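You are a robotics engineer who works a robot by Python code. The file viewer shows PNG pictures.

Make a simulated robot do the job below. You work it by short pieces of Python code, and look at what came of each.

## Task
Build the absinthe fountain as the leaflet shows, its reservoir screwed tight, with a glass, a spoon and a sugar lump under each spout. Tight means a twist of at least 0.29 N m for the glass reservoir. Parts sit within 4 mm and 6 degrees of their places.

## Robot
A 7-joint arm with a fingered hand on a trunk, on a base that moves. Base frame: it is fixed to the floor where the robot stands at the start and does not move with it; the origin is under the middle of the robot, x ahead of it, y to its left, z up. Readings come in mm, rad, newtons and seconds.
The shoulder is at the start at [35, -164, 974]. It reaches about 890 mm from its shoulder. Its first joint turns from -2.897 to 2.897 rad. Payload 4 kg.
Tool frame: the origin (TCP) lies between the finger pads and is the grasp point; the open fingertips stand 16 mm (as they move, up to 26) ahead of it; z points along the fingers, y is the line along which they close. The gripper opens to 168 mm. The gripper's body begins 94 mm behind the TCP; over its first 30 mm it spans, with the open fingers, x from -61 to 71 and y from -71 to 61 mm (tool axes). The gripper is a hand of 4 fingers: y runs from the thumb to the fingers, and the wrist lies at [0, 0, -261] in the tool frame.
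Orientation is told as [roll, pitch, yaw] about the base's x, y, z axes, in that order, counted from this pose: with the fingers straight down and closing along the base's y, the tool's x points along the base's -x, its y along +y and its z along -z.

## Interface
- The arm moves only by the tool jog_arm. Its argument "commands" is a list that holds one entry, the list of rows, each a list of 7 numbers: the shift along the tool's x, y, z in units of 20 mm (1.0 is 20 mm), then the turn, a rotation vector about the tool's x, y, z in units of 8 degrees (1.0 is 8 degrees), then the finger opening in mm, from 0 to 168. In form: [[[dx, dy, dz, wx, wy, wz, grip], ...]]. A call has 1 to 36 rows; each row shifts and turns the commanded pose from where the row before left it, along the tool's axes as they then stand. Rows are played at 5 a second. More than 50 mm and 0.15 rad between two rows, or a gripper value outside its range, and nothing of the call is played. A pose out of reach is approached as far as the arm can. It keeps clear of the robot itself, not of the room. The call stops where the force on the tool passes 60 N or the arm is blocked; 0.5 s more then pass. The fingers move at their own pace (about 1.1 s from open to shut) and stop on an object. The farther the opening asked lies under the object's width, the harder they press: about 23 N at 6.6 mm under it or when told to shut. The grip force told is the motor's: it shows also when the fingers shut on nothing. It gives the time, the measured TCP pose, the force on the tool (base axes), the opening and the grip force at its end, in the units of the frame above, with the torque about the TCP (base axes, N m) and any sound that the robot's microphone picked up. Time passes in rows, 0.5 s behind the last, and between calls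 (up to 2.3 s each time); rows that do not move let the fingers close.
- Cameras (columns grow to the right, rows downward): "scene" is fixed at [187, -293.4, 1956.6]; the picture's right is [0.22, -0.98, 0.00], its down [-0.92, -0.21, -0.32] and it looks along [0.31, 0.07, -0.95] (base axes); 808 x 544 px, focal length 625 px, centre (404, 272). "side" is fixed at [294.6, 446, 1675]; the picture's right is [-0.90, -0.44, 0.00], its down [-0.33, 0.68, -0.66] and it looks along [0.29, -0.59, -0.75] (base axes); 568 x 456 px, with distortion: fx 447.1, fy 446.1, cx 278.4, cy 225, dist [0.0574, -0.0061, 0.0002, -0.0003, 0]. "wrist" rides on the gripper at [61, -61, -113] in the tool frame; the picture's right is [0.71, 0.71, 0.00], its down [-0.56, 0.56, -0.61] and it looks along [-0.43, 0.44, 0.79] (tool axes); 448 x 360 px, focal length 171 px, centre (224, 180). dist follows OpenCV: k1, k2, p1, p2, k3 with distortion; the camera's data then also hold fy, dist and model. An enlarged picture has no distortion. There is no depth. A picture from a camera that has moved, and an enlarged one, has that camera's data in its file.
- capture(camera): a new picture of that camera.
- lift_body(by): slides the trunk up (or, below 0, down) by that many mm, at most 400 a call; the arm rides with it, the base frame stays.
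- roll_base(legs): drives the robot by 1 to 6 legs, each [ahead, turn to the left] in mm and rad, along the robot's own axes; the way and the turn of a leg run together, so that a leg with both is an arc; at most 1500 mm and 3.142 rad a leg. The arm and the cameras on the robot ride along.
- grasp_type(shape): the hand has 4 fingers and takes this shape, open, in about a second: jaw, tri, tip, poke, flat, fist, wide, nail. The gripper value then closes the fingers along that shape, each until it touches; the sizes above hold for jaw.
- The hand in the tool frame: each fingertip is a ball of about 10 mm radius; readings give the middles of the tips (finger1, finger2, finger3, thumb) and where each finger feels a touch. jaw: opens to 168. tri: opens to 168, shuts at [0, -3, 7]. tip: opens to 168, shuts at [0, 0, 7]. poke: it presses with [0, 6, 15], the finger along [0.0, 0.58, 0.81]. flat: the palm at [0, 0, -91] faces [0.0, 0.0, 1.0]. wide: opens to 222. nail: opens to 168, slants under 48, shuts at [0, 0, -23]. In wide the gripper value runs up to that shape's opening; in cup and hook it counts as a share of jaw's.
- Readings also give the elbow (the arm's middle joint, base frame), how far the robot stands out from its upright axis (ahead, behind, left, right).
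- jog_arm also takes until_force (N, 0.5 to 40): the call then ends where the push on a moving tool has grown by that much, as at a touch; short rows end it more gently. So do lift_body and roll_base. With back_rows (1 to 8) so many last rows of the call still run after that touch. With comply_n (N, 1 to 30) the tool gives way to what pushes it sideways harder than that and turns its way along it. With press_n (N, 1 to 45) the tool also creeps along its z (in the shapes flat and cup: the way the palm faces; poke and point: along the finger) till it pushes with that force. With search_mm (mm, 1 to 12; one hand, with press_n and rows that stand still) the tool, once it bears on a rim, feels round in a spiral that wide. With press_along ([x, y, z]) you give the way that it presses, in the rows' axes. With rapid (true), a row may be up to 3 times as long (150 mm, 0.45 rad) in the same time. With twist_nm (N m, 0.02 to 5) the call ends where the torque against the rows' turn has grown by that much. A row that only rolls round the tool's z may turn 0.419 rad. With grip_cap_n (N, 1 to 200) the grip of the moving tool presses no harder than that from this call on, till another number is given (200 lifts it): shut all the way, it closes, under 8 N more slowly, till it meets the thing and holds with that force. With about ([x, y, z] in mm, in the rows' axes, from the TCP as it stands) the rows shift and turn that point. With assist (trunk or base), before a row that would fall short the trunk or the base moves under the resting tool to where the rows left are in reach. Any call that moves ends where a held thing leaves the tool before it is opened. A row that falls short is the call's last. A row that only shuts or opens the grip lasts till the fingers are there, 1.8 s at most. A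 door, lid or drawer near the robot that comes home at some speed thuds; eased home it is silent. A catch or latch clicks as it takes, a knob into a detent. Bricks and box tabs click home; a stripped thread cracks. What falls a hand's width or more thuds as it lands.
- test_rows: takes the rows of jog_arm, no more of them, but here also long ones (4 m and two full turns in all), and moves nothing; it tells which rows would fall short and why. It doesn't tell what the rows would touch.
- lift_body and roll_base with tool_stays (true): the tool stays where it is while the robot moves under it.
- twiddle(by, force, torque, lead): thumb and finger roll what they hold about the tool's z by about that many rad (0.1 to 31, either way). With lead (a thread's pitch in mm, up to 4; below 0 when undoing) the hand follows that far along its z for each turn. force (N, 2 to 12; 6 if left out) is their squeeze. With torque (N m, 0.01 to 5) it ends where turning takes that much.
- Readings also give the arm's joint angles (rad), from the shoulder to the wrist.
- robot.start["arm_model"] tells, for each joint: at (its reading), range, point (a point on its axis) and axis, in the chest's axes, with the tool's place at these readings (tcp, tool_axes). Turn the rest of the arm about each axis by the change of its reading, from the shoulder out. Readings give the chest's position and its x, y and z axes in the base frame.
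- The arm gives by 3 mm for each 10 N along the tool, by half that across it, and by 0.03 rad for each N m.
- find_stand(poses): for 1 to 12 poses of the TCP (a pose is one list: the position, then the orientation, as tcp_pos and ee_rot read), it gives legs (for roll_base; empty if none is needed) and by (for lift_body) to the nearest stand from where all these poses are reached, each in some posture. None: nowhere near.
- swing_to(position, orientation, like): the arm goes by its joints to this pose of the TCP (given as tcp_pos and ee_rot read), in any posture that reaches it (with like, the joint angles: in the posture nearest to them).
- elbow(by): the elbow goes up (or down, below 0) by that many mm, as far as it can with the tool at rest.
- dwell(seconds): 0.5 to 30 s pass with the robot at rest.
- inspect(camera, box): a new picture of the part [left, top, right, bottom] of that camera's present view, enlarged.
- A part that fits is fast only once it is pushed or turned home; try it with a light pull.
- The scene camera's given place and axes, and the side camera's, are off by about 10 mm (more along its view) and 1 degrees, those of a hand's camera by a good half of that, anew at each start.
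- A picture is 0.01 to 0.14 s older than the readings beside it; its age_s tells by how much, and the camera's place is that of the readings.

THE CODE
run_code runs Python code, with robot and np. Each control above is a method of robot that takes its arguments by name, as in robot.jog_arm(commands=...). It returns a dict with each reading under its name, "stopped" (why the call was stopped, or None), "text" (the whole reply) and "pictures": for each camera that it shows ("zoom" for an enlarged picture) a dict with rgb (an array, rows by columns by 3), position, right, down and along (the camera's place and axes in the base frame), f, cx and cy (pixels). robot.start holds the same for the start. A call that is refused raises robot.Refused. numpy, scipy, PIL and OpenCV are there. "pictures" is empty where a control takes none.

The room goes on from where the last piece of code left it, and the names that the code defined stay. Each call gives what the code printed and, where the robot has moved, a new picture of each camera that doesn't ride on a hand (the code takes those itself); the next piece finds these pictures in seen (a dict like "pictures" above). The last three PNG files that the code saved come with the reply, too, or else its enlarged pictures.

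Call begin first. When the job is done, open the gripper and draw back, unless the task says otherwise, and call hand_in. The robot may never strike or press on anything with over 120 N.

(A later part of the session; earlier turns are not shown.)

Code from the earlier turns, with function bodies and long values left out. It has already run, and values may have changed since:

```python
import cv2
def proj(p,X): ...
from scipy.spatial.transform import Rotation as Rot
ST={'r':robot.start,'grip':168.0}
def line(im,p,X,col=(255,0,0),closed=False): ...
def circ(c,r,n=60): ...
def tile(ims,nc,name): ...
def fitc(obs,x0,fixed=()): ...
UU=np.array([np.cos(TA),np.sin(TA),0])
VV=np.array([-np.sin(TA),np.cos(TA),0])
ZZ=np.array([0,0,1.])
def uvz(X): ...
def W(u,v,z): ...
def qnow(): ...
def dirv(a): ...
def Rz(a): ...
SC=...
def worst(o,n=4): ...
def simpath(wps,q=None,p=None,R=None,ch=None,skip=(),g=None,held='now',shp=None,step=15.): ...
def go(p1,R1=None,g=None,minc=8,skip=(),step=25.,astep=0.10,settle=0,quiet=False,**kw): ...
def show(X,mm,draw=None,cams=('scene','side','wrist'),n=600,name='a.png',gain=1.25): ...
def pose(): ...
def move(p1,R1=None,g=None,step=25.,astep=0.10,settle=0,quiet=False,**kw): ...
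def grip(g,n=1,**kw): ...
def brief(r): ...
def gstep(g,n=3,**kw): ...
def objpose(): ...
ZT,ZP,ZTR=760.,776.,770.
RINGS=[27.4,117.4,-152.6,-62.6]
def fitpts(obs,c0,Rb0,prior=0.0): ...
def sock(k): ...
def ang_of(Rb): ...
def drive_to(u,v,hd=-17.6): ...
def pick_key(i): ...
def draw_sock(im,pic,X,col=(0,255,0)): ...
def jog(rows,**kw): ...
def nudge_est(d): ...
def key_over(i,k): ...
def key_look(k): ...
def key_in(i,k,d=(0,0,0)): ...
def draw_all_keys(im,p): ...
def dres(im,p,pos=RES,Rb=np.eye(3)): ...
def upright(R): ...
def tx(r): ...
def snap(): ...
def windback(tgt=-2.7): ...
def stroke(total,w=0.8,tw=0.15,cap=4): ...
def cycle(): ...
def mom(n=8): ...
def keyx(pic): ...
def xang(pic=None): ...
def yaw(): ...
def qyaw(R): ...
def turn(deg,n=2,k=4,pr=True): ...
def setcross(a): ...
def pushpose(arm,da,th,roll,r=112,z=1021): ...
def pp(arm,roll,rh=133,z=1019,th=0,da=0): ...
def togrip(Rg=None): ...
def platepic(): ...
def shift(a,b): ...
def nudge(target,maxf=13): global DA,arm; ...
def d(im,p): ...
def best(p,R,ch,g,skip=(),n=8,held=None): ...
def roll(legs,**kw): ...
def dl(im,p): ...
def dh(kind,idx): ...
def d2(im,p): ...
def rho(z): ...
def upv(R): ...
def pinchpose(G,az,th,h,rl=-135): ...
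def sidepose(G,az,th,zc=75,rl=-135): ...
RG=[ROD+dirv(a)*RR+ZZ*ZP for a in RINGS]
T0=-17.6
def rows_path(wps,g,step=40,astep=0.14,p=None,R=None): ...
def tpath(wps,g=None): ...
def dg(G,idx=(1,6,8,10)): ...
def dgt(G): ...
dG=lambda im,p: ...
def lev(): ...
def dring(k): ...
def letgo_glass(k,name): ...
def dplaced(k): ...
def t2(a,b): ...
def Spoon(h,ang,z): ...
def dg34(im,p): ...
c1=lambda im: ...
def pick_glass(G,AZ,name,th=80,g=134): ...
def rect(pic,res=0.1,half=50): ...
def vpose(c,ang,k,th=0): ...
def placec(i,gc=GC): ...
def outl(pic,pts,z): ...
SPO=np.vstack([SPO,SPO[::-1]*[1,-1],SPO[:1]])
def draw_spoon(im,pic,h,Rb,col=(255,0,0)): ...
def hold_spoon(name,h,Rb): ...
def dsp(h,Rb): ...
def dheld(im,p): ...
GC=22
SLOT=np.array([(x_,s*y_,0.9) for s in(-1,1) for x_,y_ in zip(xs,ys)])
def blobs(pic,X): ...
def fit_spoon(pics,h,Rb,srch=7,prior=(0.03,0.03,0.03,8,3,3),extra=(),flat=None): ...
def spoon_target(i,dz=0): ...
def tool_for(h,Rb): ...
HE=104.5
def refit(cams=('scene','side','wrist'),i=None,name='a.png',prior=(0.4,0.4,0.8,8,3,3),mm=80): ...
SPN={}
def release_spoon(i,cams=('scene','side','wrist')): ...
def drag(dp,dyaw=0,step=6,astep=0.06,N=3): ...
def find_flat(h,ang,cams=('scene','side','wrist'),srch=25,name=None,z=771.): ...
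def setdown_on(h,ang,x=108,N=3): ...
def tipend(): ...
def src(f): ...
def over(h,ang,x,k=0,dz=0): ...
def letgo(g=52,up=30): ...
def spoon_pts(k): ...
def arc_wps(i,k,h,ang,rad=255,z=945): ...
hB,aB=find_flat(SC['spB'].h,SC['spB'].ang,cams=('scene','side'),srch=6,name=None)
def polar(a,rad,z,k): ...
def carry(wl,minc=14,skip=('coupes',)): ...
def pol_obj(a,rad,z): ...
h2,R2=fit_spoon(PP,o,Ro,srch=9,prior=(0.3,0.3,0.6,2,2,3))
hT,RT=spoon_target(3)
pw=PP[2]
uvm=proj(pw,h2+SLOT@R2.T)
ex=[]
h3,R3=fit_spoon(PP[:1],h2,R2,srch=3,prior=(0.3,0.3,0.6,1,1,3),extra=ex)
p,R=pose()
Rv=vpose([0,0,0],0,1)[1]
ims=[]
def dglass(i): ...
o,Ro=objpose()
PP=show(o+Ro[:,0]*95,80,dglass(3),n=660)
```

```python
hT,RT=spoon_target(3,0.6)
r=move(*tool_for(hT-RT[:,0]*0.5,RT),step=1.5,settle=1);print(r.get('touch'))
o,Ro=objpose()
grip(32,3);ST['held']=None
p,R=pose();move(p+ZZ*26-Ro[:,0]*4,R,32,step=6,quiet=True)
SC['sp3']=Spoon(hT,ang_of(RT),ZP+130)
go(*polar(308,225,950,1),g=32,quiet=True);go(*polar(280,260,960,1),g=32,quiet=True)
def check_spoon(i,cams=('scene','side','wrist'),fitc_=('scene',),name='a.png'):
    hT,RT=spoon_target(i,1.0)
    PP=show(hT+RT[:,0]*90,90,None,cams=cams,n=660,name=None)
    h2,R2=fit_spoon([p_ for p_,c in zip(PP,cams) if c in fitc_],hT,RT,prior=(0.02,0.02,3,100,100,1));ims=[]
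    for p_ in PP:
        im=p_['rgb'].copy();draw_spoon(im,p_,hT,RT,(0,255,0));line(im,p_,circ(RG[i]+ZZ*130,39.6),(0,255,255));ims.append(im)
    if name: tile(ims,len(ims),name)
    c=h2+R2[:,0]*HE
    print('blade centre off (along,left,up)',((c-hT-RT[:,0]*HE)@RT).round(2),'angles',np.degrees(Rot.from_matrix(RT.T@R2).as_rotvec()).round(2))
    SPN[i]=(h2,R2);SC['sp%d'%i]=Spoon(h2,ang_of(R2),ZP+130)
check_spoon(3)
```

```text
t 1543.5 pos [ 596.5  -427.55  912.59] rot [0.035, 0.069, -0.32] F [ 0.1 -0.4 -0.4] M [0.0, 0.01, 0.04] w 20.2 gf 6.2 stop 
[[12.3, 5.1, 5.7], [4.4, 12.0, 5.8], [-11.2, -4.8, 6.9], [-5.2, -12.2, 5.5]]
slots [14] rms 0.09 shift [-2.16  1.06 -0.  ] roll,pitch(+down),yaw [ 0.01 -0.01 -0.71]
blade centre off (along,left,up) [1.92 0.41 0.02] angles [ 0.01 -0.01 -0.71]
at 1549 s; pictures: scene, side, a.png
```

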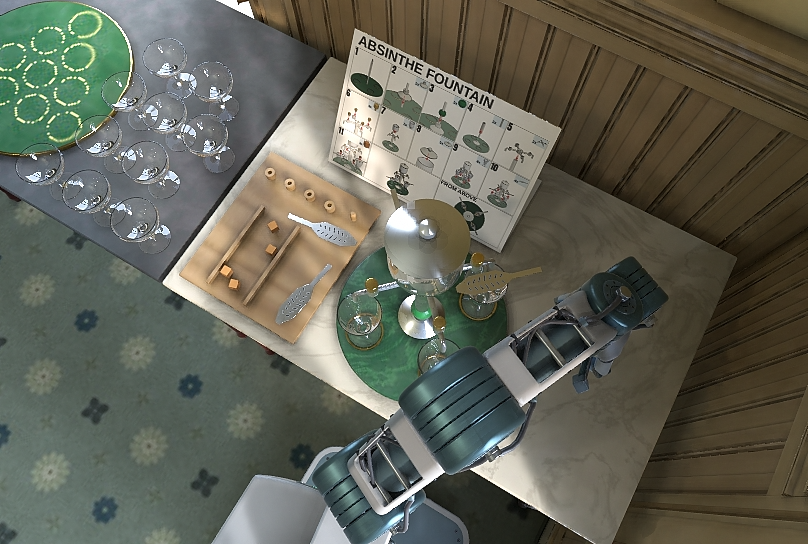

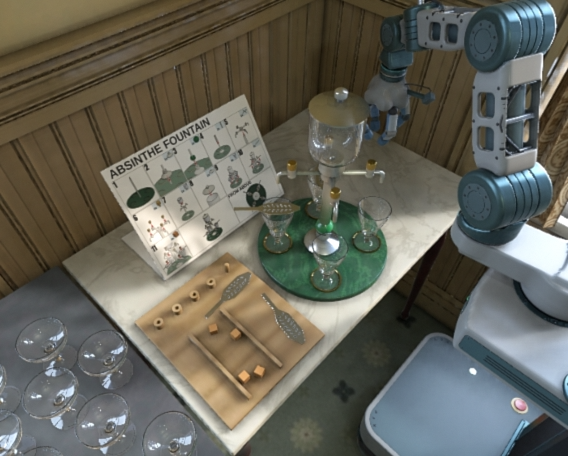

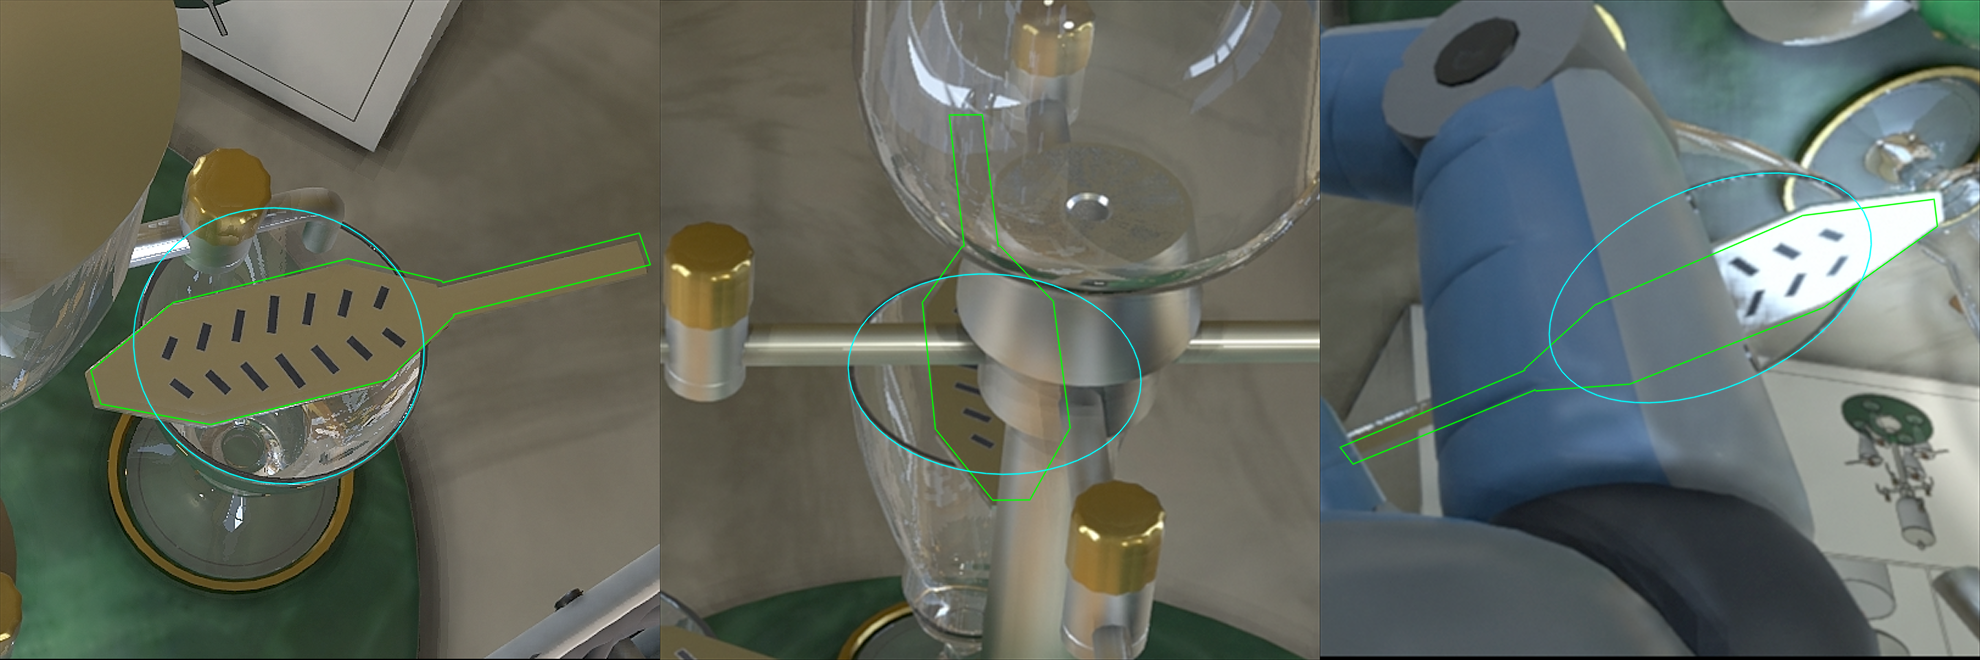

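```python
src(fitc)
h,Rb=SPN[3];a=ang_of(Rb)
pg,Rg=vpose(np.r_[h[:2],908.2]+dirv(a)*GC,a,1)
go(*polar(305,225,955,1),g=30,quiet=True);go(pg+ZZ*30,Rg,30,quiet=True);go(pg,Rg,30,minc=0,step=6)
ps=show(pg+dirv(a)*20,70,dsp(np.r_[h[:2],908],Rb),cams=('wrist',),n=660,name='b.png')
```

```text
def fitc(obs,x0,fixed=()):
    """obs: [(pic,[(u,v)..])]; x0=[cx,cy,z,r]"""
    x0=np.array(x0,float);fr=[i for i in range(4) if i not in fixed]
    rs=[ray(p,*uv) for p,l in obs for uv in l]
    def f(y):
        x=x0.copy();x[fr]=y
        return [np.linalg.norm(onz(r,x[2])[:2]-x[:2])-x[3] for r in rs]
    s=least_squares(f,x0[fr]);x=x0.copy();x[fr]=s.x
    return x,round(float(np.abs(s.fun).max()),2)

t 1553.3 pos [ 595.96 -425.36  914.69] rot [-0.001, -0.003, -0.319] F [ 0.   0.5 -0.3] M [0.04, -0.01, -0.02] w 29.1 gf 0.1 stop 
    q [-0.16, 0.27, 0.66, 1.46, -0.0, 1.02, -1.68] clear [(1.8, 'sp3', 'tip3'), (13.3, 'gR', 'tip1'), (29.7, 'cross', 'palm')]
at 1553 s; pictures: scene, side, b.png
```

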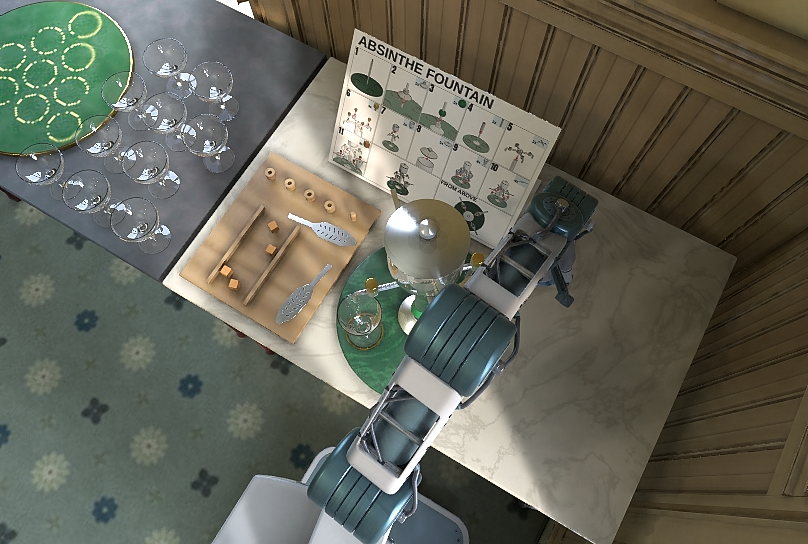

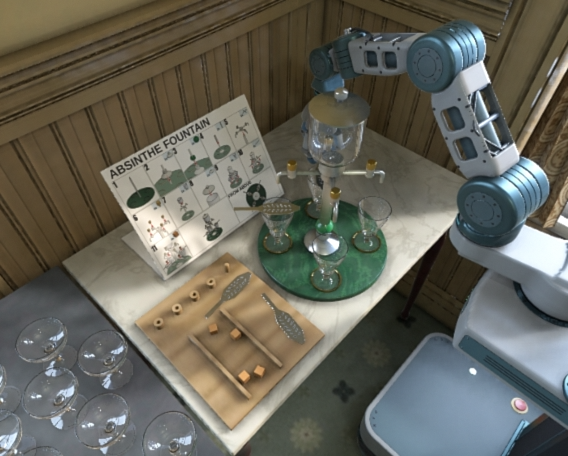

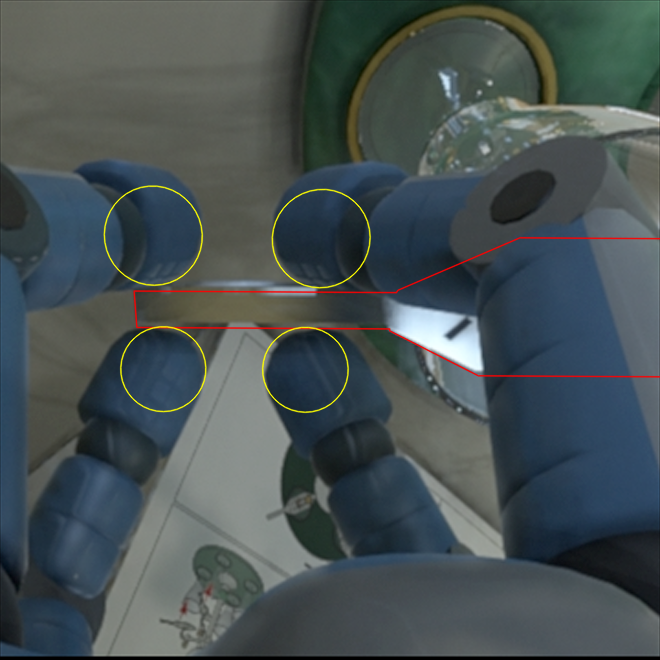

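```python
r=gstep(10,3,grip_cap_n=4);r=gstep(10,2)
p,R=pose();r=move(p-dirv(a)*2.8+ZZ*0.2,R,10,step=1,settle=1)
grip(32,3);p,R=pose();move(p+ZZ*28,R,32,step=6,quiet=True)
go(*polar(308,225,950,1),g=32,quiet=True);go(*polar(280,260,960,1),g=32,quiet=True)
check_spoon(3)
```

```text
10 w 19.3 gf 3.4 F [0.5, 0.2, 0.4] tips [[18.3, 0.0, 5.4], [-0.3, 18.0, 7.3], [-17.7, 0.1, 6.0], [-0.3, -18.3, 6.6]] touch [[13.2, 5.1, 5.8], [5.6, 12.6, 7.0], [-12.8, -4.4, 6.0], [-4.9, -13.1, 5.7]]
10 w 19.3 gf 3.9 F [-1.0, -0.1, 0.9] tips [[18.3, 0.0, 5.4], [-0.3, 18.0, 7.3], [-17.7, 0.1, 6.0], [-0.3, -18.3, 6.6]] touch [[12.9, 5.1, 6.1], [4.8, 11.8, 6.8], [-12.1, -5.1, 5.5], [-5.1, -13.3, 5.4]]
t 1556.2 pos [ 597.05 -427.94  915.05] rot [-0.001, -0.005, -0.319] F [ 0.1 -0.1 -0.2] M [0.02, 0.01, 0.01] w 19.3 gf 3.4 stop 
slots [14] rms 0.10 shift [-0.57 -0.61 -0.  ] roll,pitch(+down),yaw [ 0.01 -0.01  0.17]
blade centre off (along,left,up) [-0.28  1.04  0.02] angles [ 0.01 -0.01  0.17]
at 1561 s; pictures: scene, side, a.png
```

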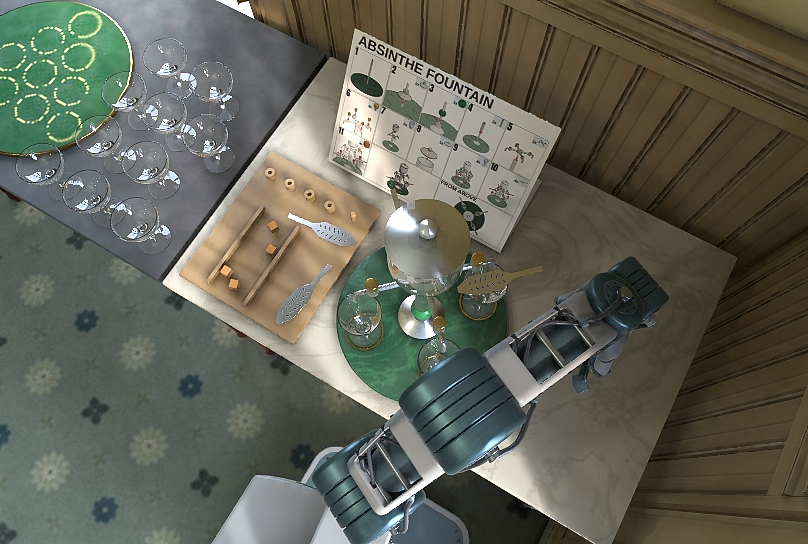

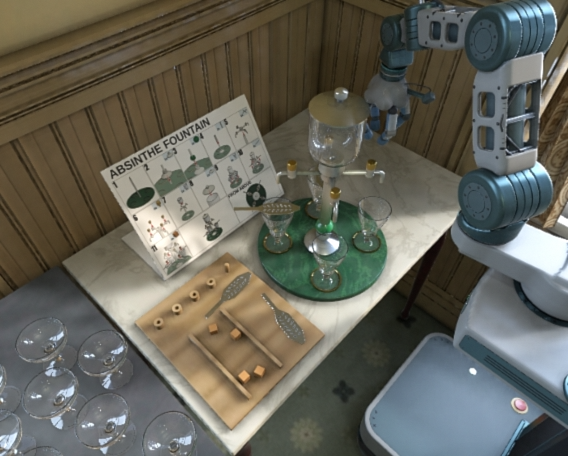

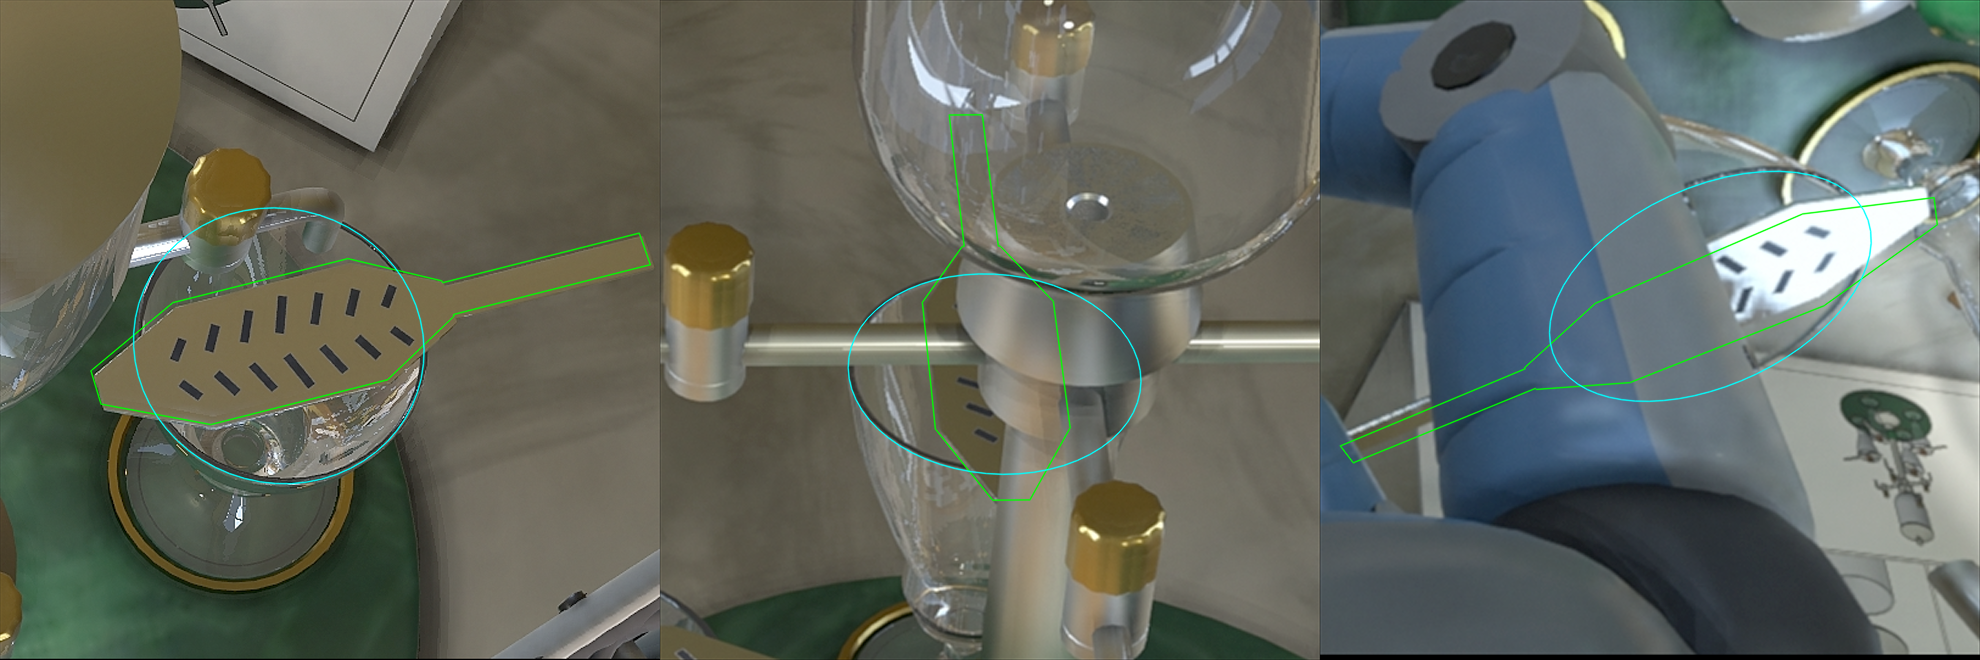

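```python
for a_ in (255,230,205,180,155):
    go(*polar(a_,265,960,1),g=52,minc=14,quiet=True,step=40,astep=0.14)
print(qnow().round(2))
print('plate r',[ (r_,round(float(SC['plate'](np.array([W(0,r_,771)]))[0]),1)) for r_ in (165,175,185)])
hB,aB=find_flat(hB,aB,cams=('scene','side'),srch=6,name=None);SC['spB']=Spoon(hB,aB,770)
def slide_wps(lst,k): return [vpose(W(u_,v_,782.6),a_+T0,k) for u_,v_,a_ in lst]
cB=uvz(hB+dirv(aB)*104.5);print(cB)
lstB=[(cB[0],cB[1],aB-T0),(-120,246,165),(-132,252,140),(-132,252,100),(-132,252,60),(-132,250,20),(-132,248,0)]
def blade_pts(k):
    p,R=vpose([0,0,11.6],0,k);h=np.array([-104.5,0,0.])
    P=np.array([(x_,s*np.interp(x_,SPO[:6,0],SPO[:6,1]),0) for x_ in np.arange(0,157,6.) for s in(-1,0,1)]+[(156.6,0,0)])
    return ((h+P-p)@R,np.ones(len(P)))
for k in (0,1):
    w_=slide_wps(lstB,k)
    pre=[(W(-200,200,960),Rz(70)@pose()[1]),(w_[0][0]+ZZ*170,w_[0][1]),w_[0]]
    q,e,mn=simpath(pre,skip=('tray','spB','table'),g=52);print(k,q.round(2),round(e,2),worst(mn,3))
    q,e,mn=simpath(w_[1:],q,*w_[0],skip=('tray','spB','table'),g=46,held=blade_pts(k));print('  ',q.round(2),round(e,2),worst(mn,4))
```

```text
[-1.69  1.46 -0.08  2.3  -0.    0.92  1.45]
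plate r [(165, -2.0), (175, 8.0), (185, 18.0)]
slots [14, 14] rms 0.13 shift [-0.    0.    0.08] roll,pitch(+down),yaw [ 0.01 -0.53 -0.  ]
spoon at [  2.14 214.87 771.  ] dir 170.59
[-100.95  231.96  771.  ]
0 [-1.58  1.14  0.83  1.67 -0.    0.64  2.97] 0.0 [(34.3, 'rail2', 'tip2'), (36.6, 'plate', 'tip0'), (45.0, 'gL', 'knuckle0')]
   [-1.77  1.63  1.76  0.03  1.47  2.01  3.  ] 1.34 [(-55.3, 'cross', 'j6'), (-47.7, 'key1', 'j6'), (-15.6, 'res', 'j6'), (-14.9, 'tube', 'j6')]
1 [-1.29  0.78  0.73  1.88 -0.    0.53 -1.68] 0.0 [(7.4, 'gL', 'cam'), (34.3, 'rail2', 'tip1'), (36.6, 'plate', 'tip3')]
   [-1.58  1.07  0.78  1.77 -0.    0.59  1.3 ] 0.0 [(5.6, 'rail2', 'held'), (11.9, 'plate', 'held'), (21.0, 'gL', 'cam'), (38.0, 'cu3', 'held')]
at 1569 s; pictures: scene, side, 2284_zoom.png, 2285_zoom.png
```

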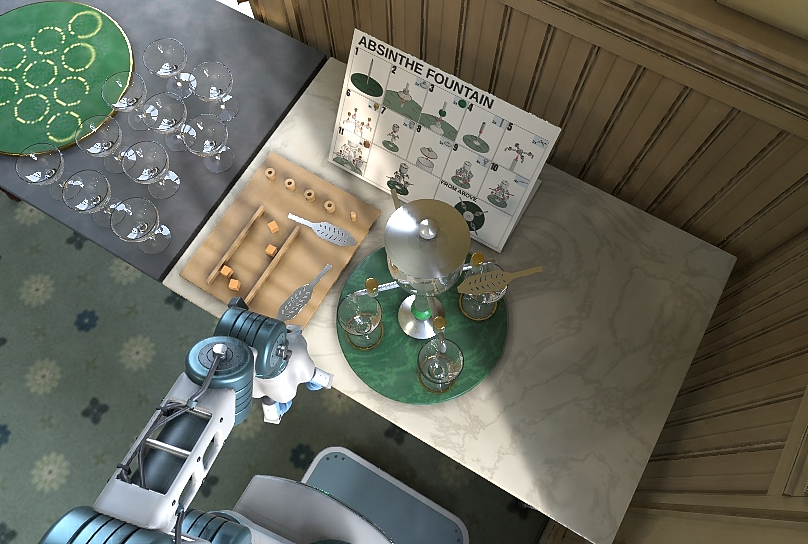

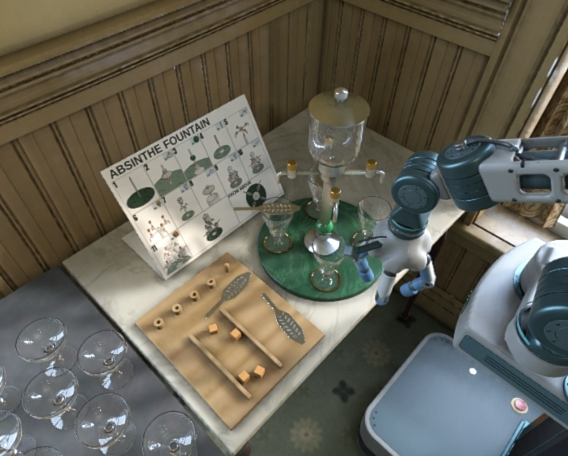

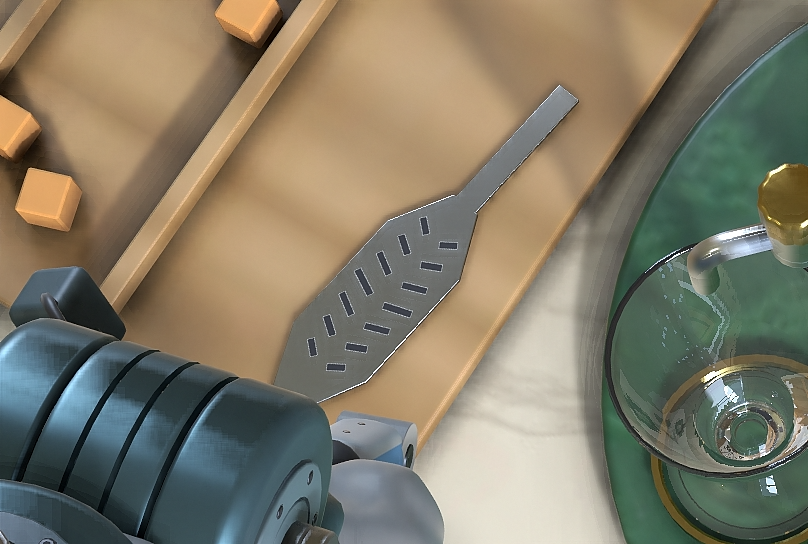

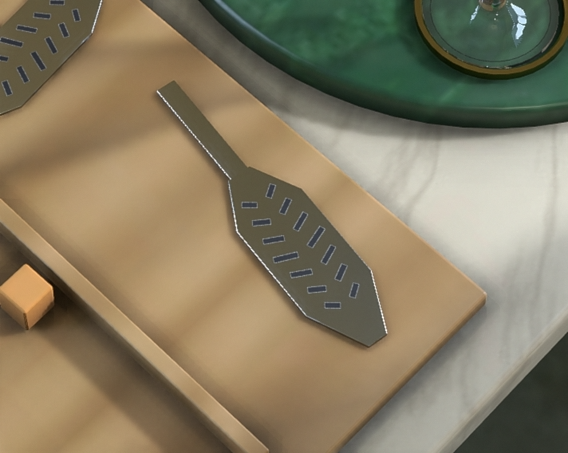

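```python
lstB=[(cB[0],cB[1],aB-T0),(-120,246,165),(-133,251,140),(-133,251,100),(-133,251,60),(-133,250,25),(-134,248,6)]
w_=slide_wps(lstB,2)
go(W(-190,230,960),w_[0][1],52,minc=15,quiet=True,step=40,astep=0.14)
go(w_[0][0]+ZZ*60,w_[0][1],52,quiet=True);go(w_[0][0]+ZZ*12,w_[0][1],52,minc=2,skip=('tray','spB'),step=12)
q,e,mn=simpath(w_,skip=('tray','spB','table'),g=46,held=blade_pts(2));print('  ',q.round(2),round(e,2),worst(mn,4));print(tpath(w_))
ps=show(w_[0][0]-ZZ*10,70,dsp(hB,Rz(aB)),n=660)
```

```text
t 1575.7 pos [481.53   0.89 801.41] rot [-0.001, 0.0, -1.255] F [ 0.4  0.2 -0.7] M [0.0, -0.01, 0.02] w 51.8 gf 0.0 stop 
    q [-1.48, 1.01, 0.76, 1.75, 0.0, 0.63, -0.16] clear [(23.9, 'table', 'tip0'), (38.2, 'rail2', 'tip0'), (41.7, 'plate', 'tip2')]
   [-1.7   1.21  0.82  1.69 -0.    0.63  2.75] 0.0 [(6.6, 'rail2', 'held'), (11.5, 'plate', 'held'), (39.0, 'cu3', 'held'), (40.2, 'gL', 'held')]
('every row is in reach', 10)
at 1576 s; pictures: scene, side, a.png
```

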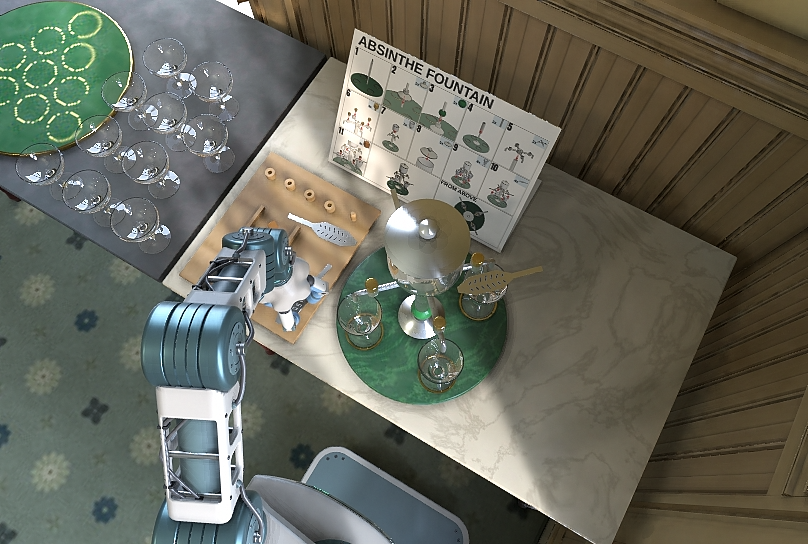

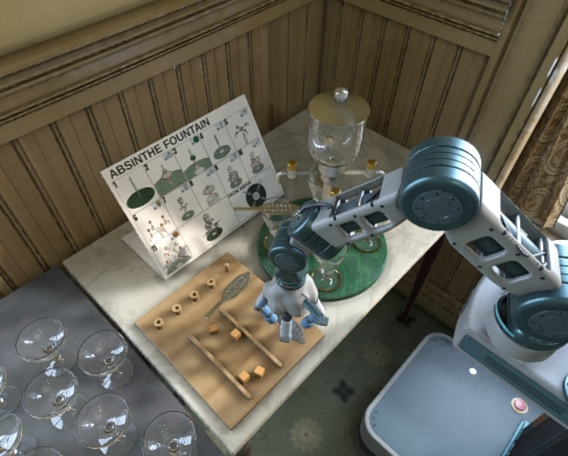

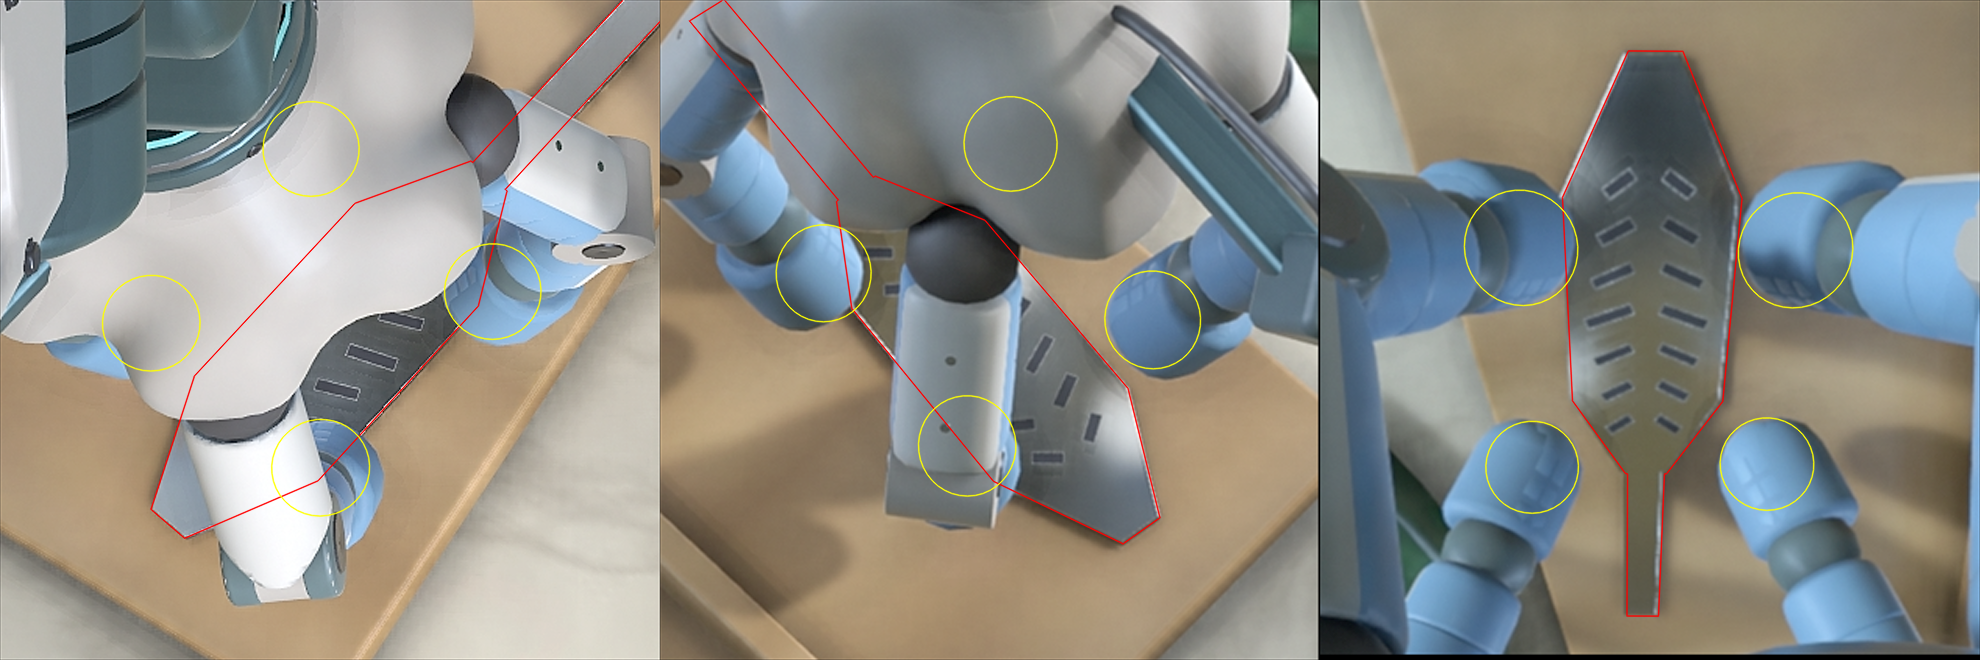

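```python
def clamp_blade(pc,Rc):
    r=move(pc+ZZ*1.0,Rc,52,step=3,until_force=4,quiet=True)
    r=jog([[0,0,0,0,0,0,52]]*4,press_n=3,grip_cap_n=5);brief(r)
    r=grip(46,2);r=grip(42,2);r=gstep(38,3)
def slide_to(w,N=2):
    p,R=pose();dy=np.degrees(Rot.from_matrix(w[1]@R.T).as_rotvec()[2])
    r=drag(w[0]-p,dy,step=4,astep=0.06,N=N);print(r.get('touch'));return r
def expect(k):
    p,R=pose();Rv=vpose([0,0,0],0,k)[1];a=ang_of(R@Rv.T);return np.r_[p[:2],771]-dirv(a)*104.5,a
clamp_blade(*w_[0])
slide_to(w_[1]);slide_to(w_[2])
h_,a_=expect(2);print(uvz(h_),a_-T0)
hB2,aB2=find_flat(h_,a_,cams=('scene','side','wrist'),srch=8,name='a.png')
```

```text
t 1578.9 pos [480.21   2.   787.94] rot [0.003, 0.0, -1.265] F [1.3 0.3 2.7] M [0.04, 0.02, -0.01] w 53.4 gf 0.0 stop 
38 w 43.6 gf 4.8 F [-1.3, -0.1, 1.9] tips [[29.8, -0.4, 5.7], [-0.2, 29.9, 5.5], [-30.1, 0.5, 5.3], [0.2, -29.9, 5.6]] touch [[31.1, -6.4, 16.3], [-5.6, 31.1, 16.2], [-31.4, 5.7, 17.3], [4.5, -31.7, 17.7]]
t 1582.9 pos [466.9   19.82 788.24] rot [0.0, -0.002, -1.353] F [-0.2 -0.1  0.7] M [-0.01, 0.01, 0.0] w 43.6 gf 5.3 stop 
[[31.2, -6.5, 15.8], [-5.5, 30.9, 16.8], [-30.7, 6.4, 16.9], [5.1, -30.3, 16.9]]
t 1584.9 pos [456.49  28.32 787.97] rot [-0.001, -0.004, -1.792] F [ 0.  -0.6  2.7] M [0.03, 0.04, 0.06] w 43.7 gf 5.4 stop 
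[[30.6, -5.6, 16.8], [-3.9, 31.6, 17.1], [-30.8, 5.9, 16.2], [5.3, -30.7, 17.3]]
[-52.68 183.59 771.  ] 139.94106785136756
slots [0, 6, 14] rms 0.52 shift [ 0.43 -0.56 -0.04] roll,pitch(+down),yaw [ 0.01  0.16 -0.1 ]
spoon at [-52.13 183.16 771.  ] dir 139.84
at 1585 s; pictures: scene, side, a.png
```

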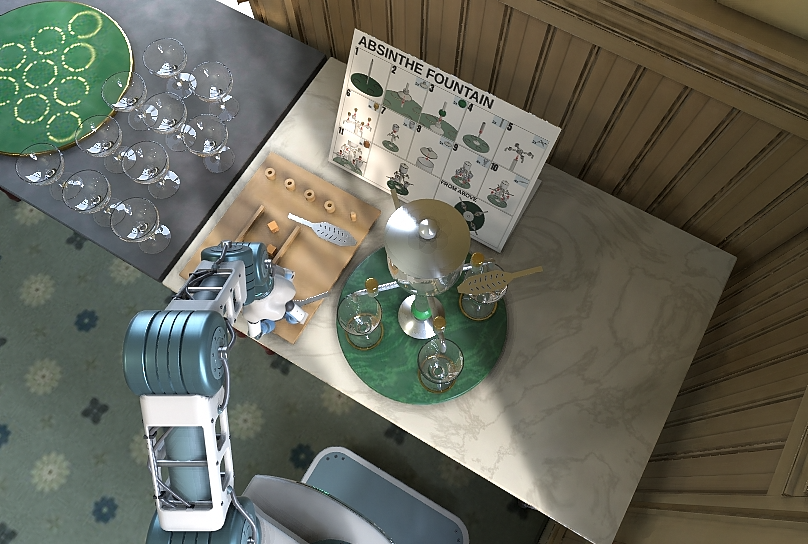

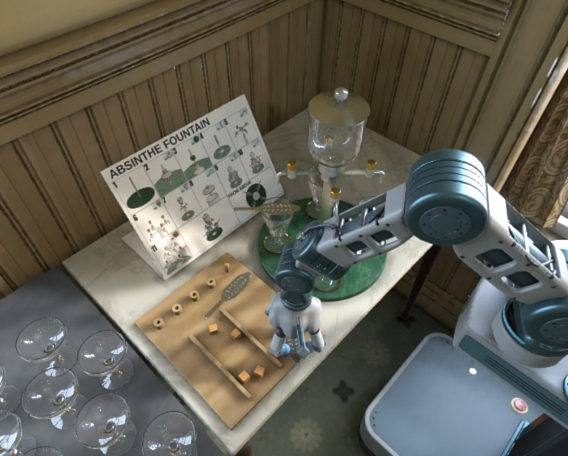

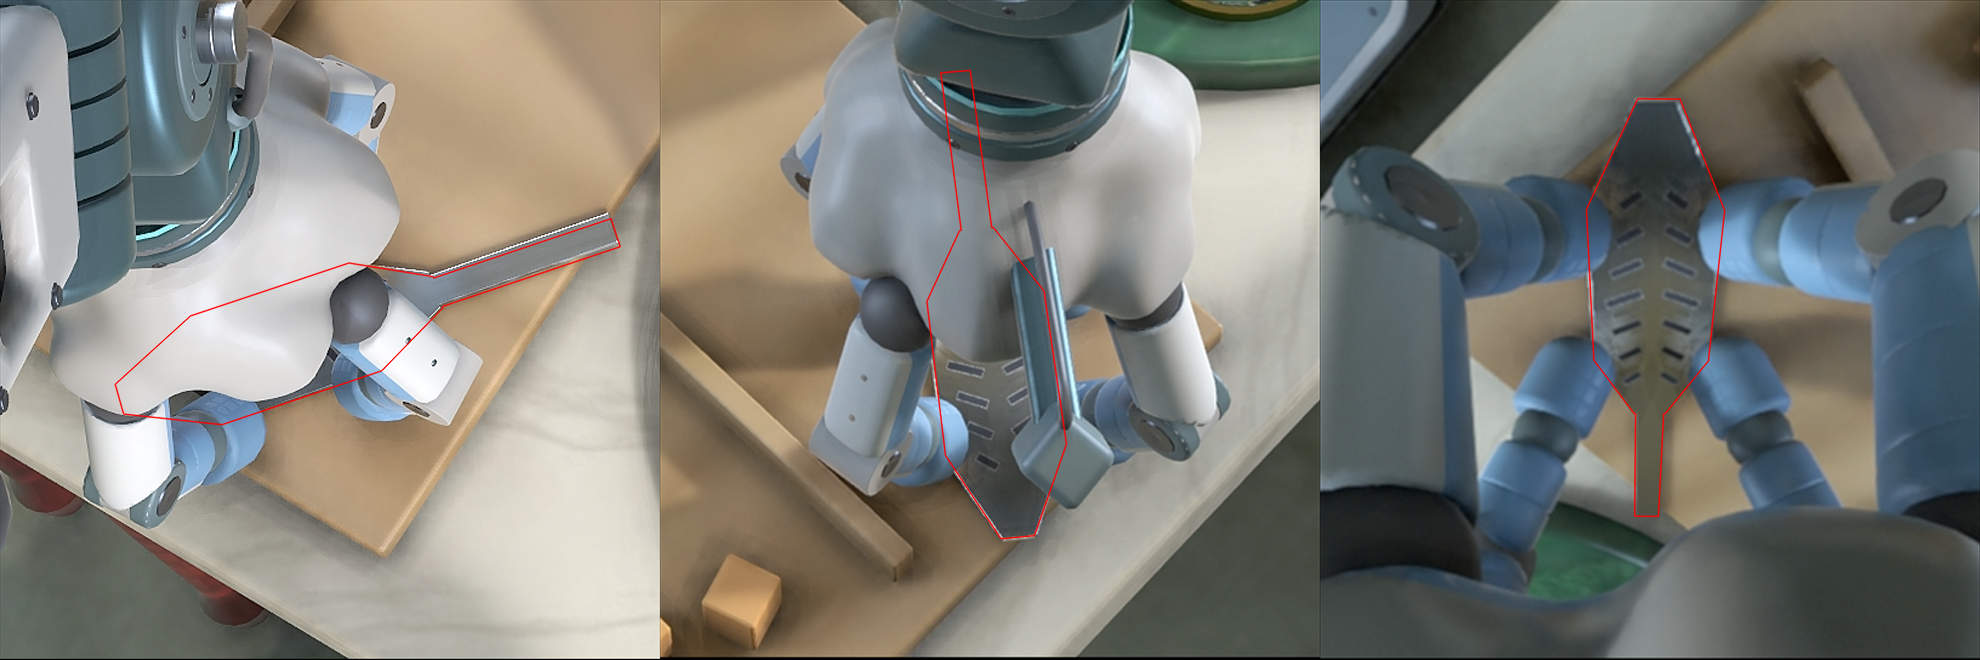

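```python
slide_to(w_[3]);slide_to(w_[4])
h_,a_=expect(2);hB2,aB2=find_flat(h_,a_,cams=('wrist',),srch=6,name='b.png');print(uvz(h_),a_-T0)
assert np.linalg.norm(hB2-h_)<5
slide_to(w_[5]);slide_to(vpose(W(-134.5,248,782.6),6+T0,2));print(qnow().round(2))
h_,a_=expect(2);letgo()
hB2,aB2=find_flat(h_,a_,srch=8,name='a.png');SC['spB']=Spoon(hB2,aB2,770)
```

```text
t 1587.7 pos [456.02  28.98 787.86] rot [0.0, -0.004, -2.486] F [-0.1  0.2  3.6] M [-0.03, 0.03, 0.0] w 43.7 gf 4.9 stop 
[[30.9, -5.8, 15.6], [-4.5, 30.2, 17.3], [-30.8, 5.9, 17.3], [4.4, -31.2, 16.4]]
t 1590.4 pos [456.17  28.82 787.88] rot [0.0, -0.001, 3.097] F [-0.3 -0.1  1.9] M [0.0, 0.0, -0.05] w 43.7 gf 4.9 stop 
[[30.9, -6.2, 15.7], [-5.3, 31.7, 17.3], [-29.9, 5.6, 17.2], [5.5, -30.8, 16.9]]
slots [14] rms 0.08 shift [-0.15 -0.63 -0.  ] roll,pitch(+down),yaw [ 0.01 -0.02  0.32]
spoon at [-185.14  159.98  771.  ] dir 60.37
[-185.29  160.69  771.  ] 60.04942763980085
t 1593.0 pos [456.17  27.75 787.66] rot [0.001, -0.001, 2.487] F [ 0.2 -0.9  2.7] M [0.0, 0.0, 0.02] w 43.7 gf 5.5 stop 
[[30.4, -5.4, 15.8], [-3.5, 31.5, 17.0], [-30.6, 5.7, 16.8], [3.8, -31.9, 17.3]]
t 1594.5 pos [453.74  26.09 787.82] rot [0.001, 0.0, 2.156] F [ 0.4 -0.6  0.6] M [-0.01, 0.06, -0.01] w 43.7 gf 4.7 stop 
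[[31.4, -5.3, 15.5], [-4.6, 30.9, 17.4], [-31.5, 6.0, 16.9], [4.7, -30.6, 17.1]]
[-1.62  1.11  0.79  1.76 -0.    0.59  2.76]
slots [4, 8, 14] rms 0.37 shift [ 0.08 -0.25  0.09] roll,pitch(+down),yaw [ 0.01 -1.16  0.67]
spoon at [-238.35  236.4   771.  ] dir 6.73
at 1597 s; pictures: scene, side, b.png, a.png
```

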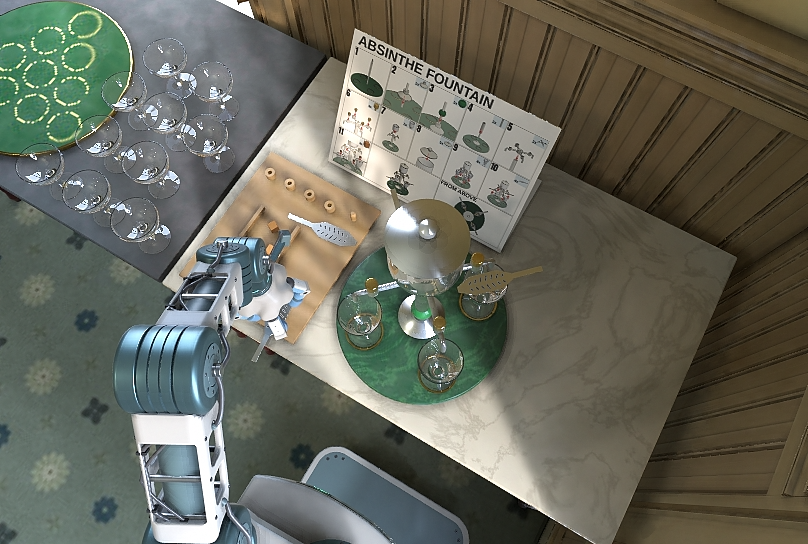

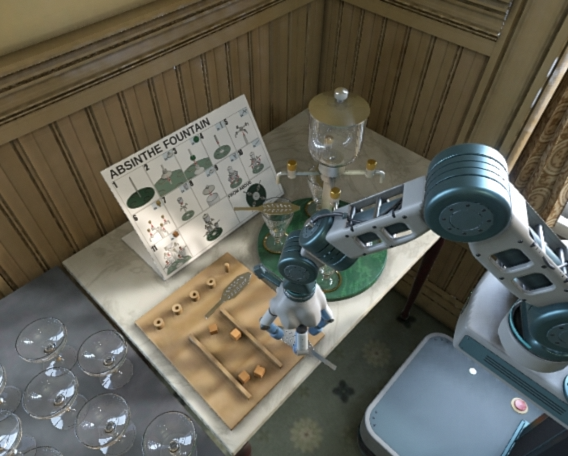

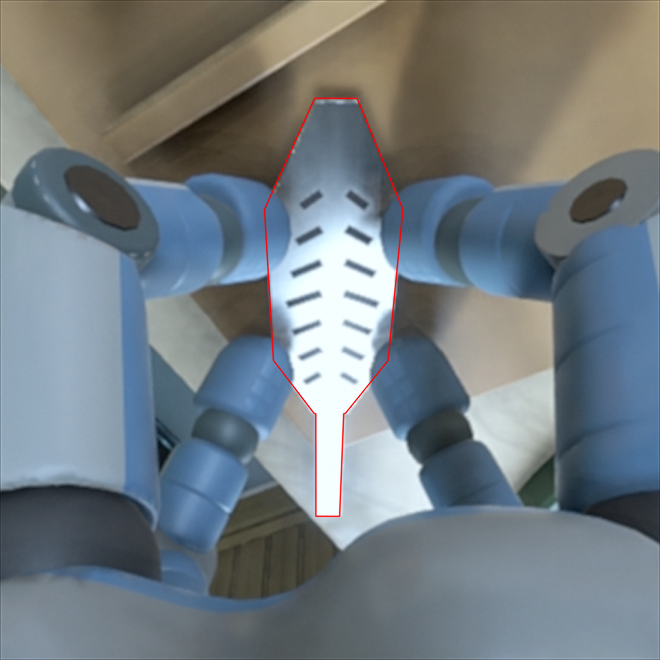

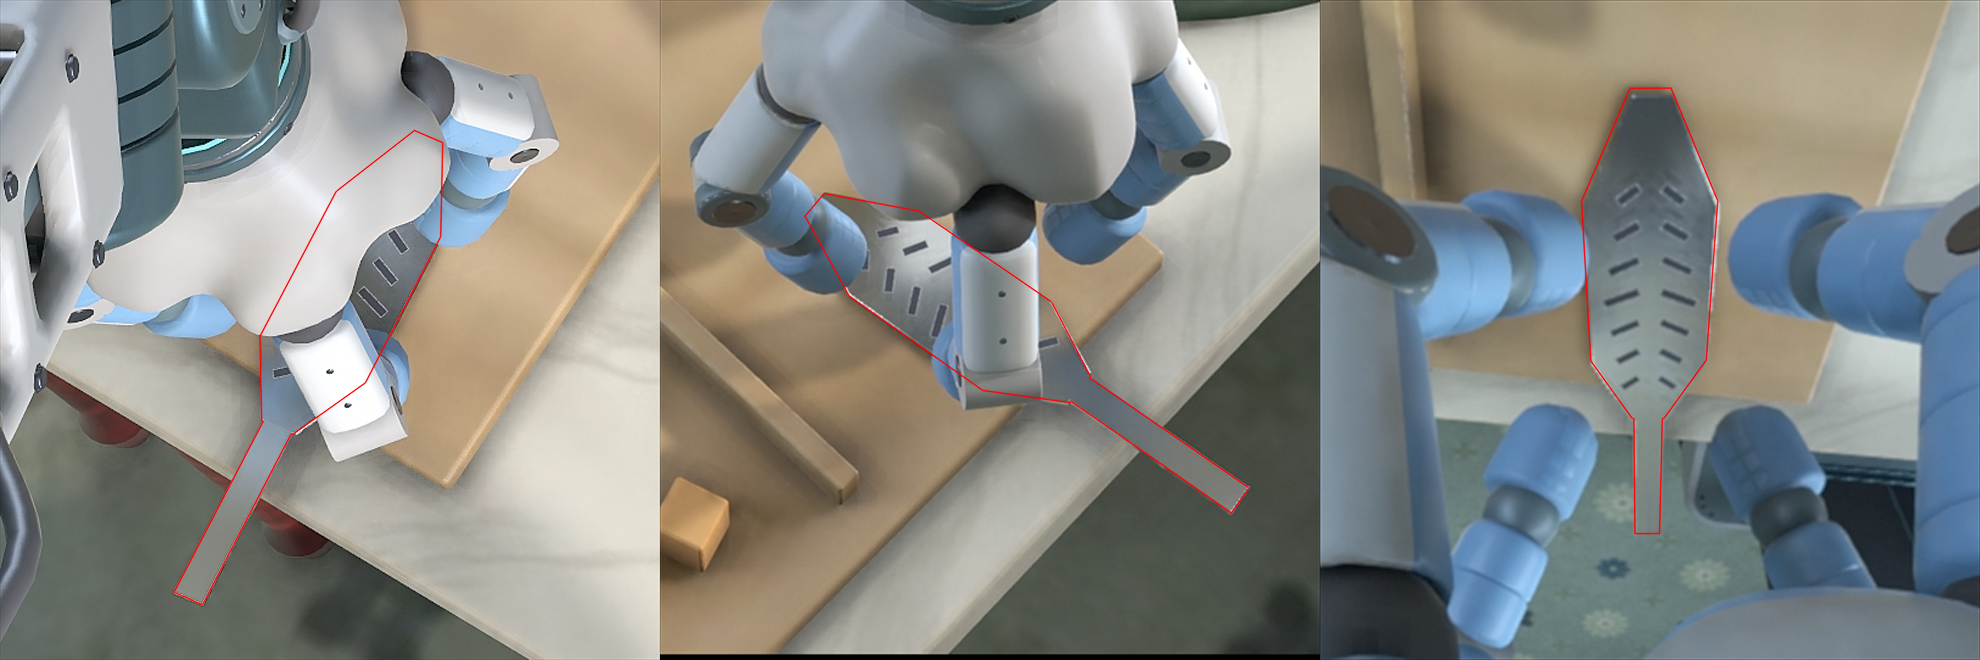

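```python
gB=np.r_[hB2[:2],771]+dirv(aB2)*GC
p,R=pose();go(p+ZZ*50-UU*40,R,40,quiet=True,skip=('spB',))
go(*vpose(gB+ZZ*80,aB2,1),g=28,quiet=True,astep=0.14);go(*vpose(gB+ZZ*50,aB2,0),g=28,quiet=True,astep=0.14)
p0,R0_=vpose(gB,aB2,0);go(p0+ZZ*18,R0_,26,skip=('spB',))
hB3,aB3=find_flat(hB2,aB2,srch=5,name=None)
wpsN=[vpose(gB+ZZ*40,aB2,0),vpose(np.r_[gB[:2],945]-UU*15-VV*40,aB2,0)]+[polar(a_,255,945,0) for a_ in (160,180,203,225)]+[vpose(placec(2)+ZZ*20,RINGS[2]+180,0),vpose(placec(2),RINGS[2]+180,0)]
q,e,mn=simpath(wpsN,skip=('spB','tray','table','gN'),g=22,held=spoon_pts(0));print(q.round(2),round(e,2),worst(mn,4),tpath(wpsN))
ps=show(p0,70,dsp(hB3,Rz(aB3)),n=660)
```

```text
t 1604.8 pos [372.97  42.21 796.47] rot [0.004, 0.002, -0.977] F [-0.1  0.9 -0.2] M [-0.01, -0.03, -0.01] w 25.5 gf 0.1 stop 
    q [-1.56, 0.94, 0.57, 2.17, -0.0, 0.4, -0.28] clear [(18.3, 'table', 'tip2'), (23.5, 'tray', 'tip2'), (52.5, 'rail2', 'dist1')]
slots [10, 8, 14] rms 0.41 shift [ 0.57  0.59 -0.11] roll,pitch(+down),yaw [-0.02  0.25 -0.32]
spoon at [-238.    237.26  771.  ] dir 6.4
[-1.06  1.65  0.19  2.19 -0.    0.76 -2.16] 0.0 [(29.6, 'cross', 'palm'), (38.0, 'gL', 'held'), (44.5, 'rail2', 'held'), (46.7, 'tube', 'held')] ('every row is in reach', 9)
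at 1605 s; pictures: scene, side, a.png
```

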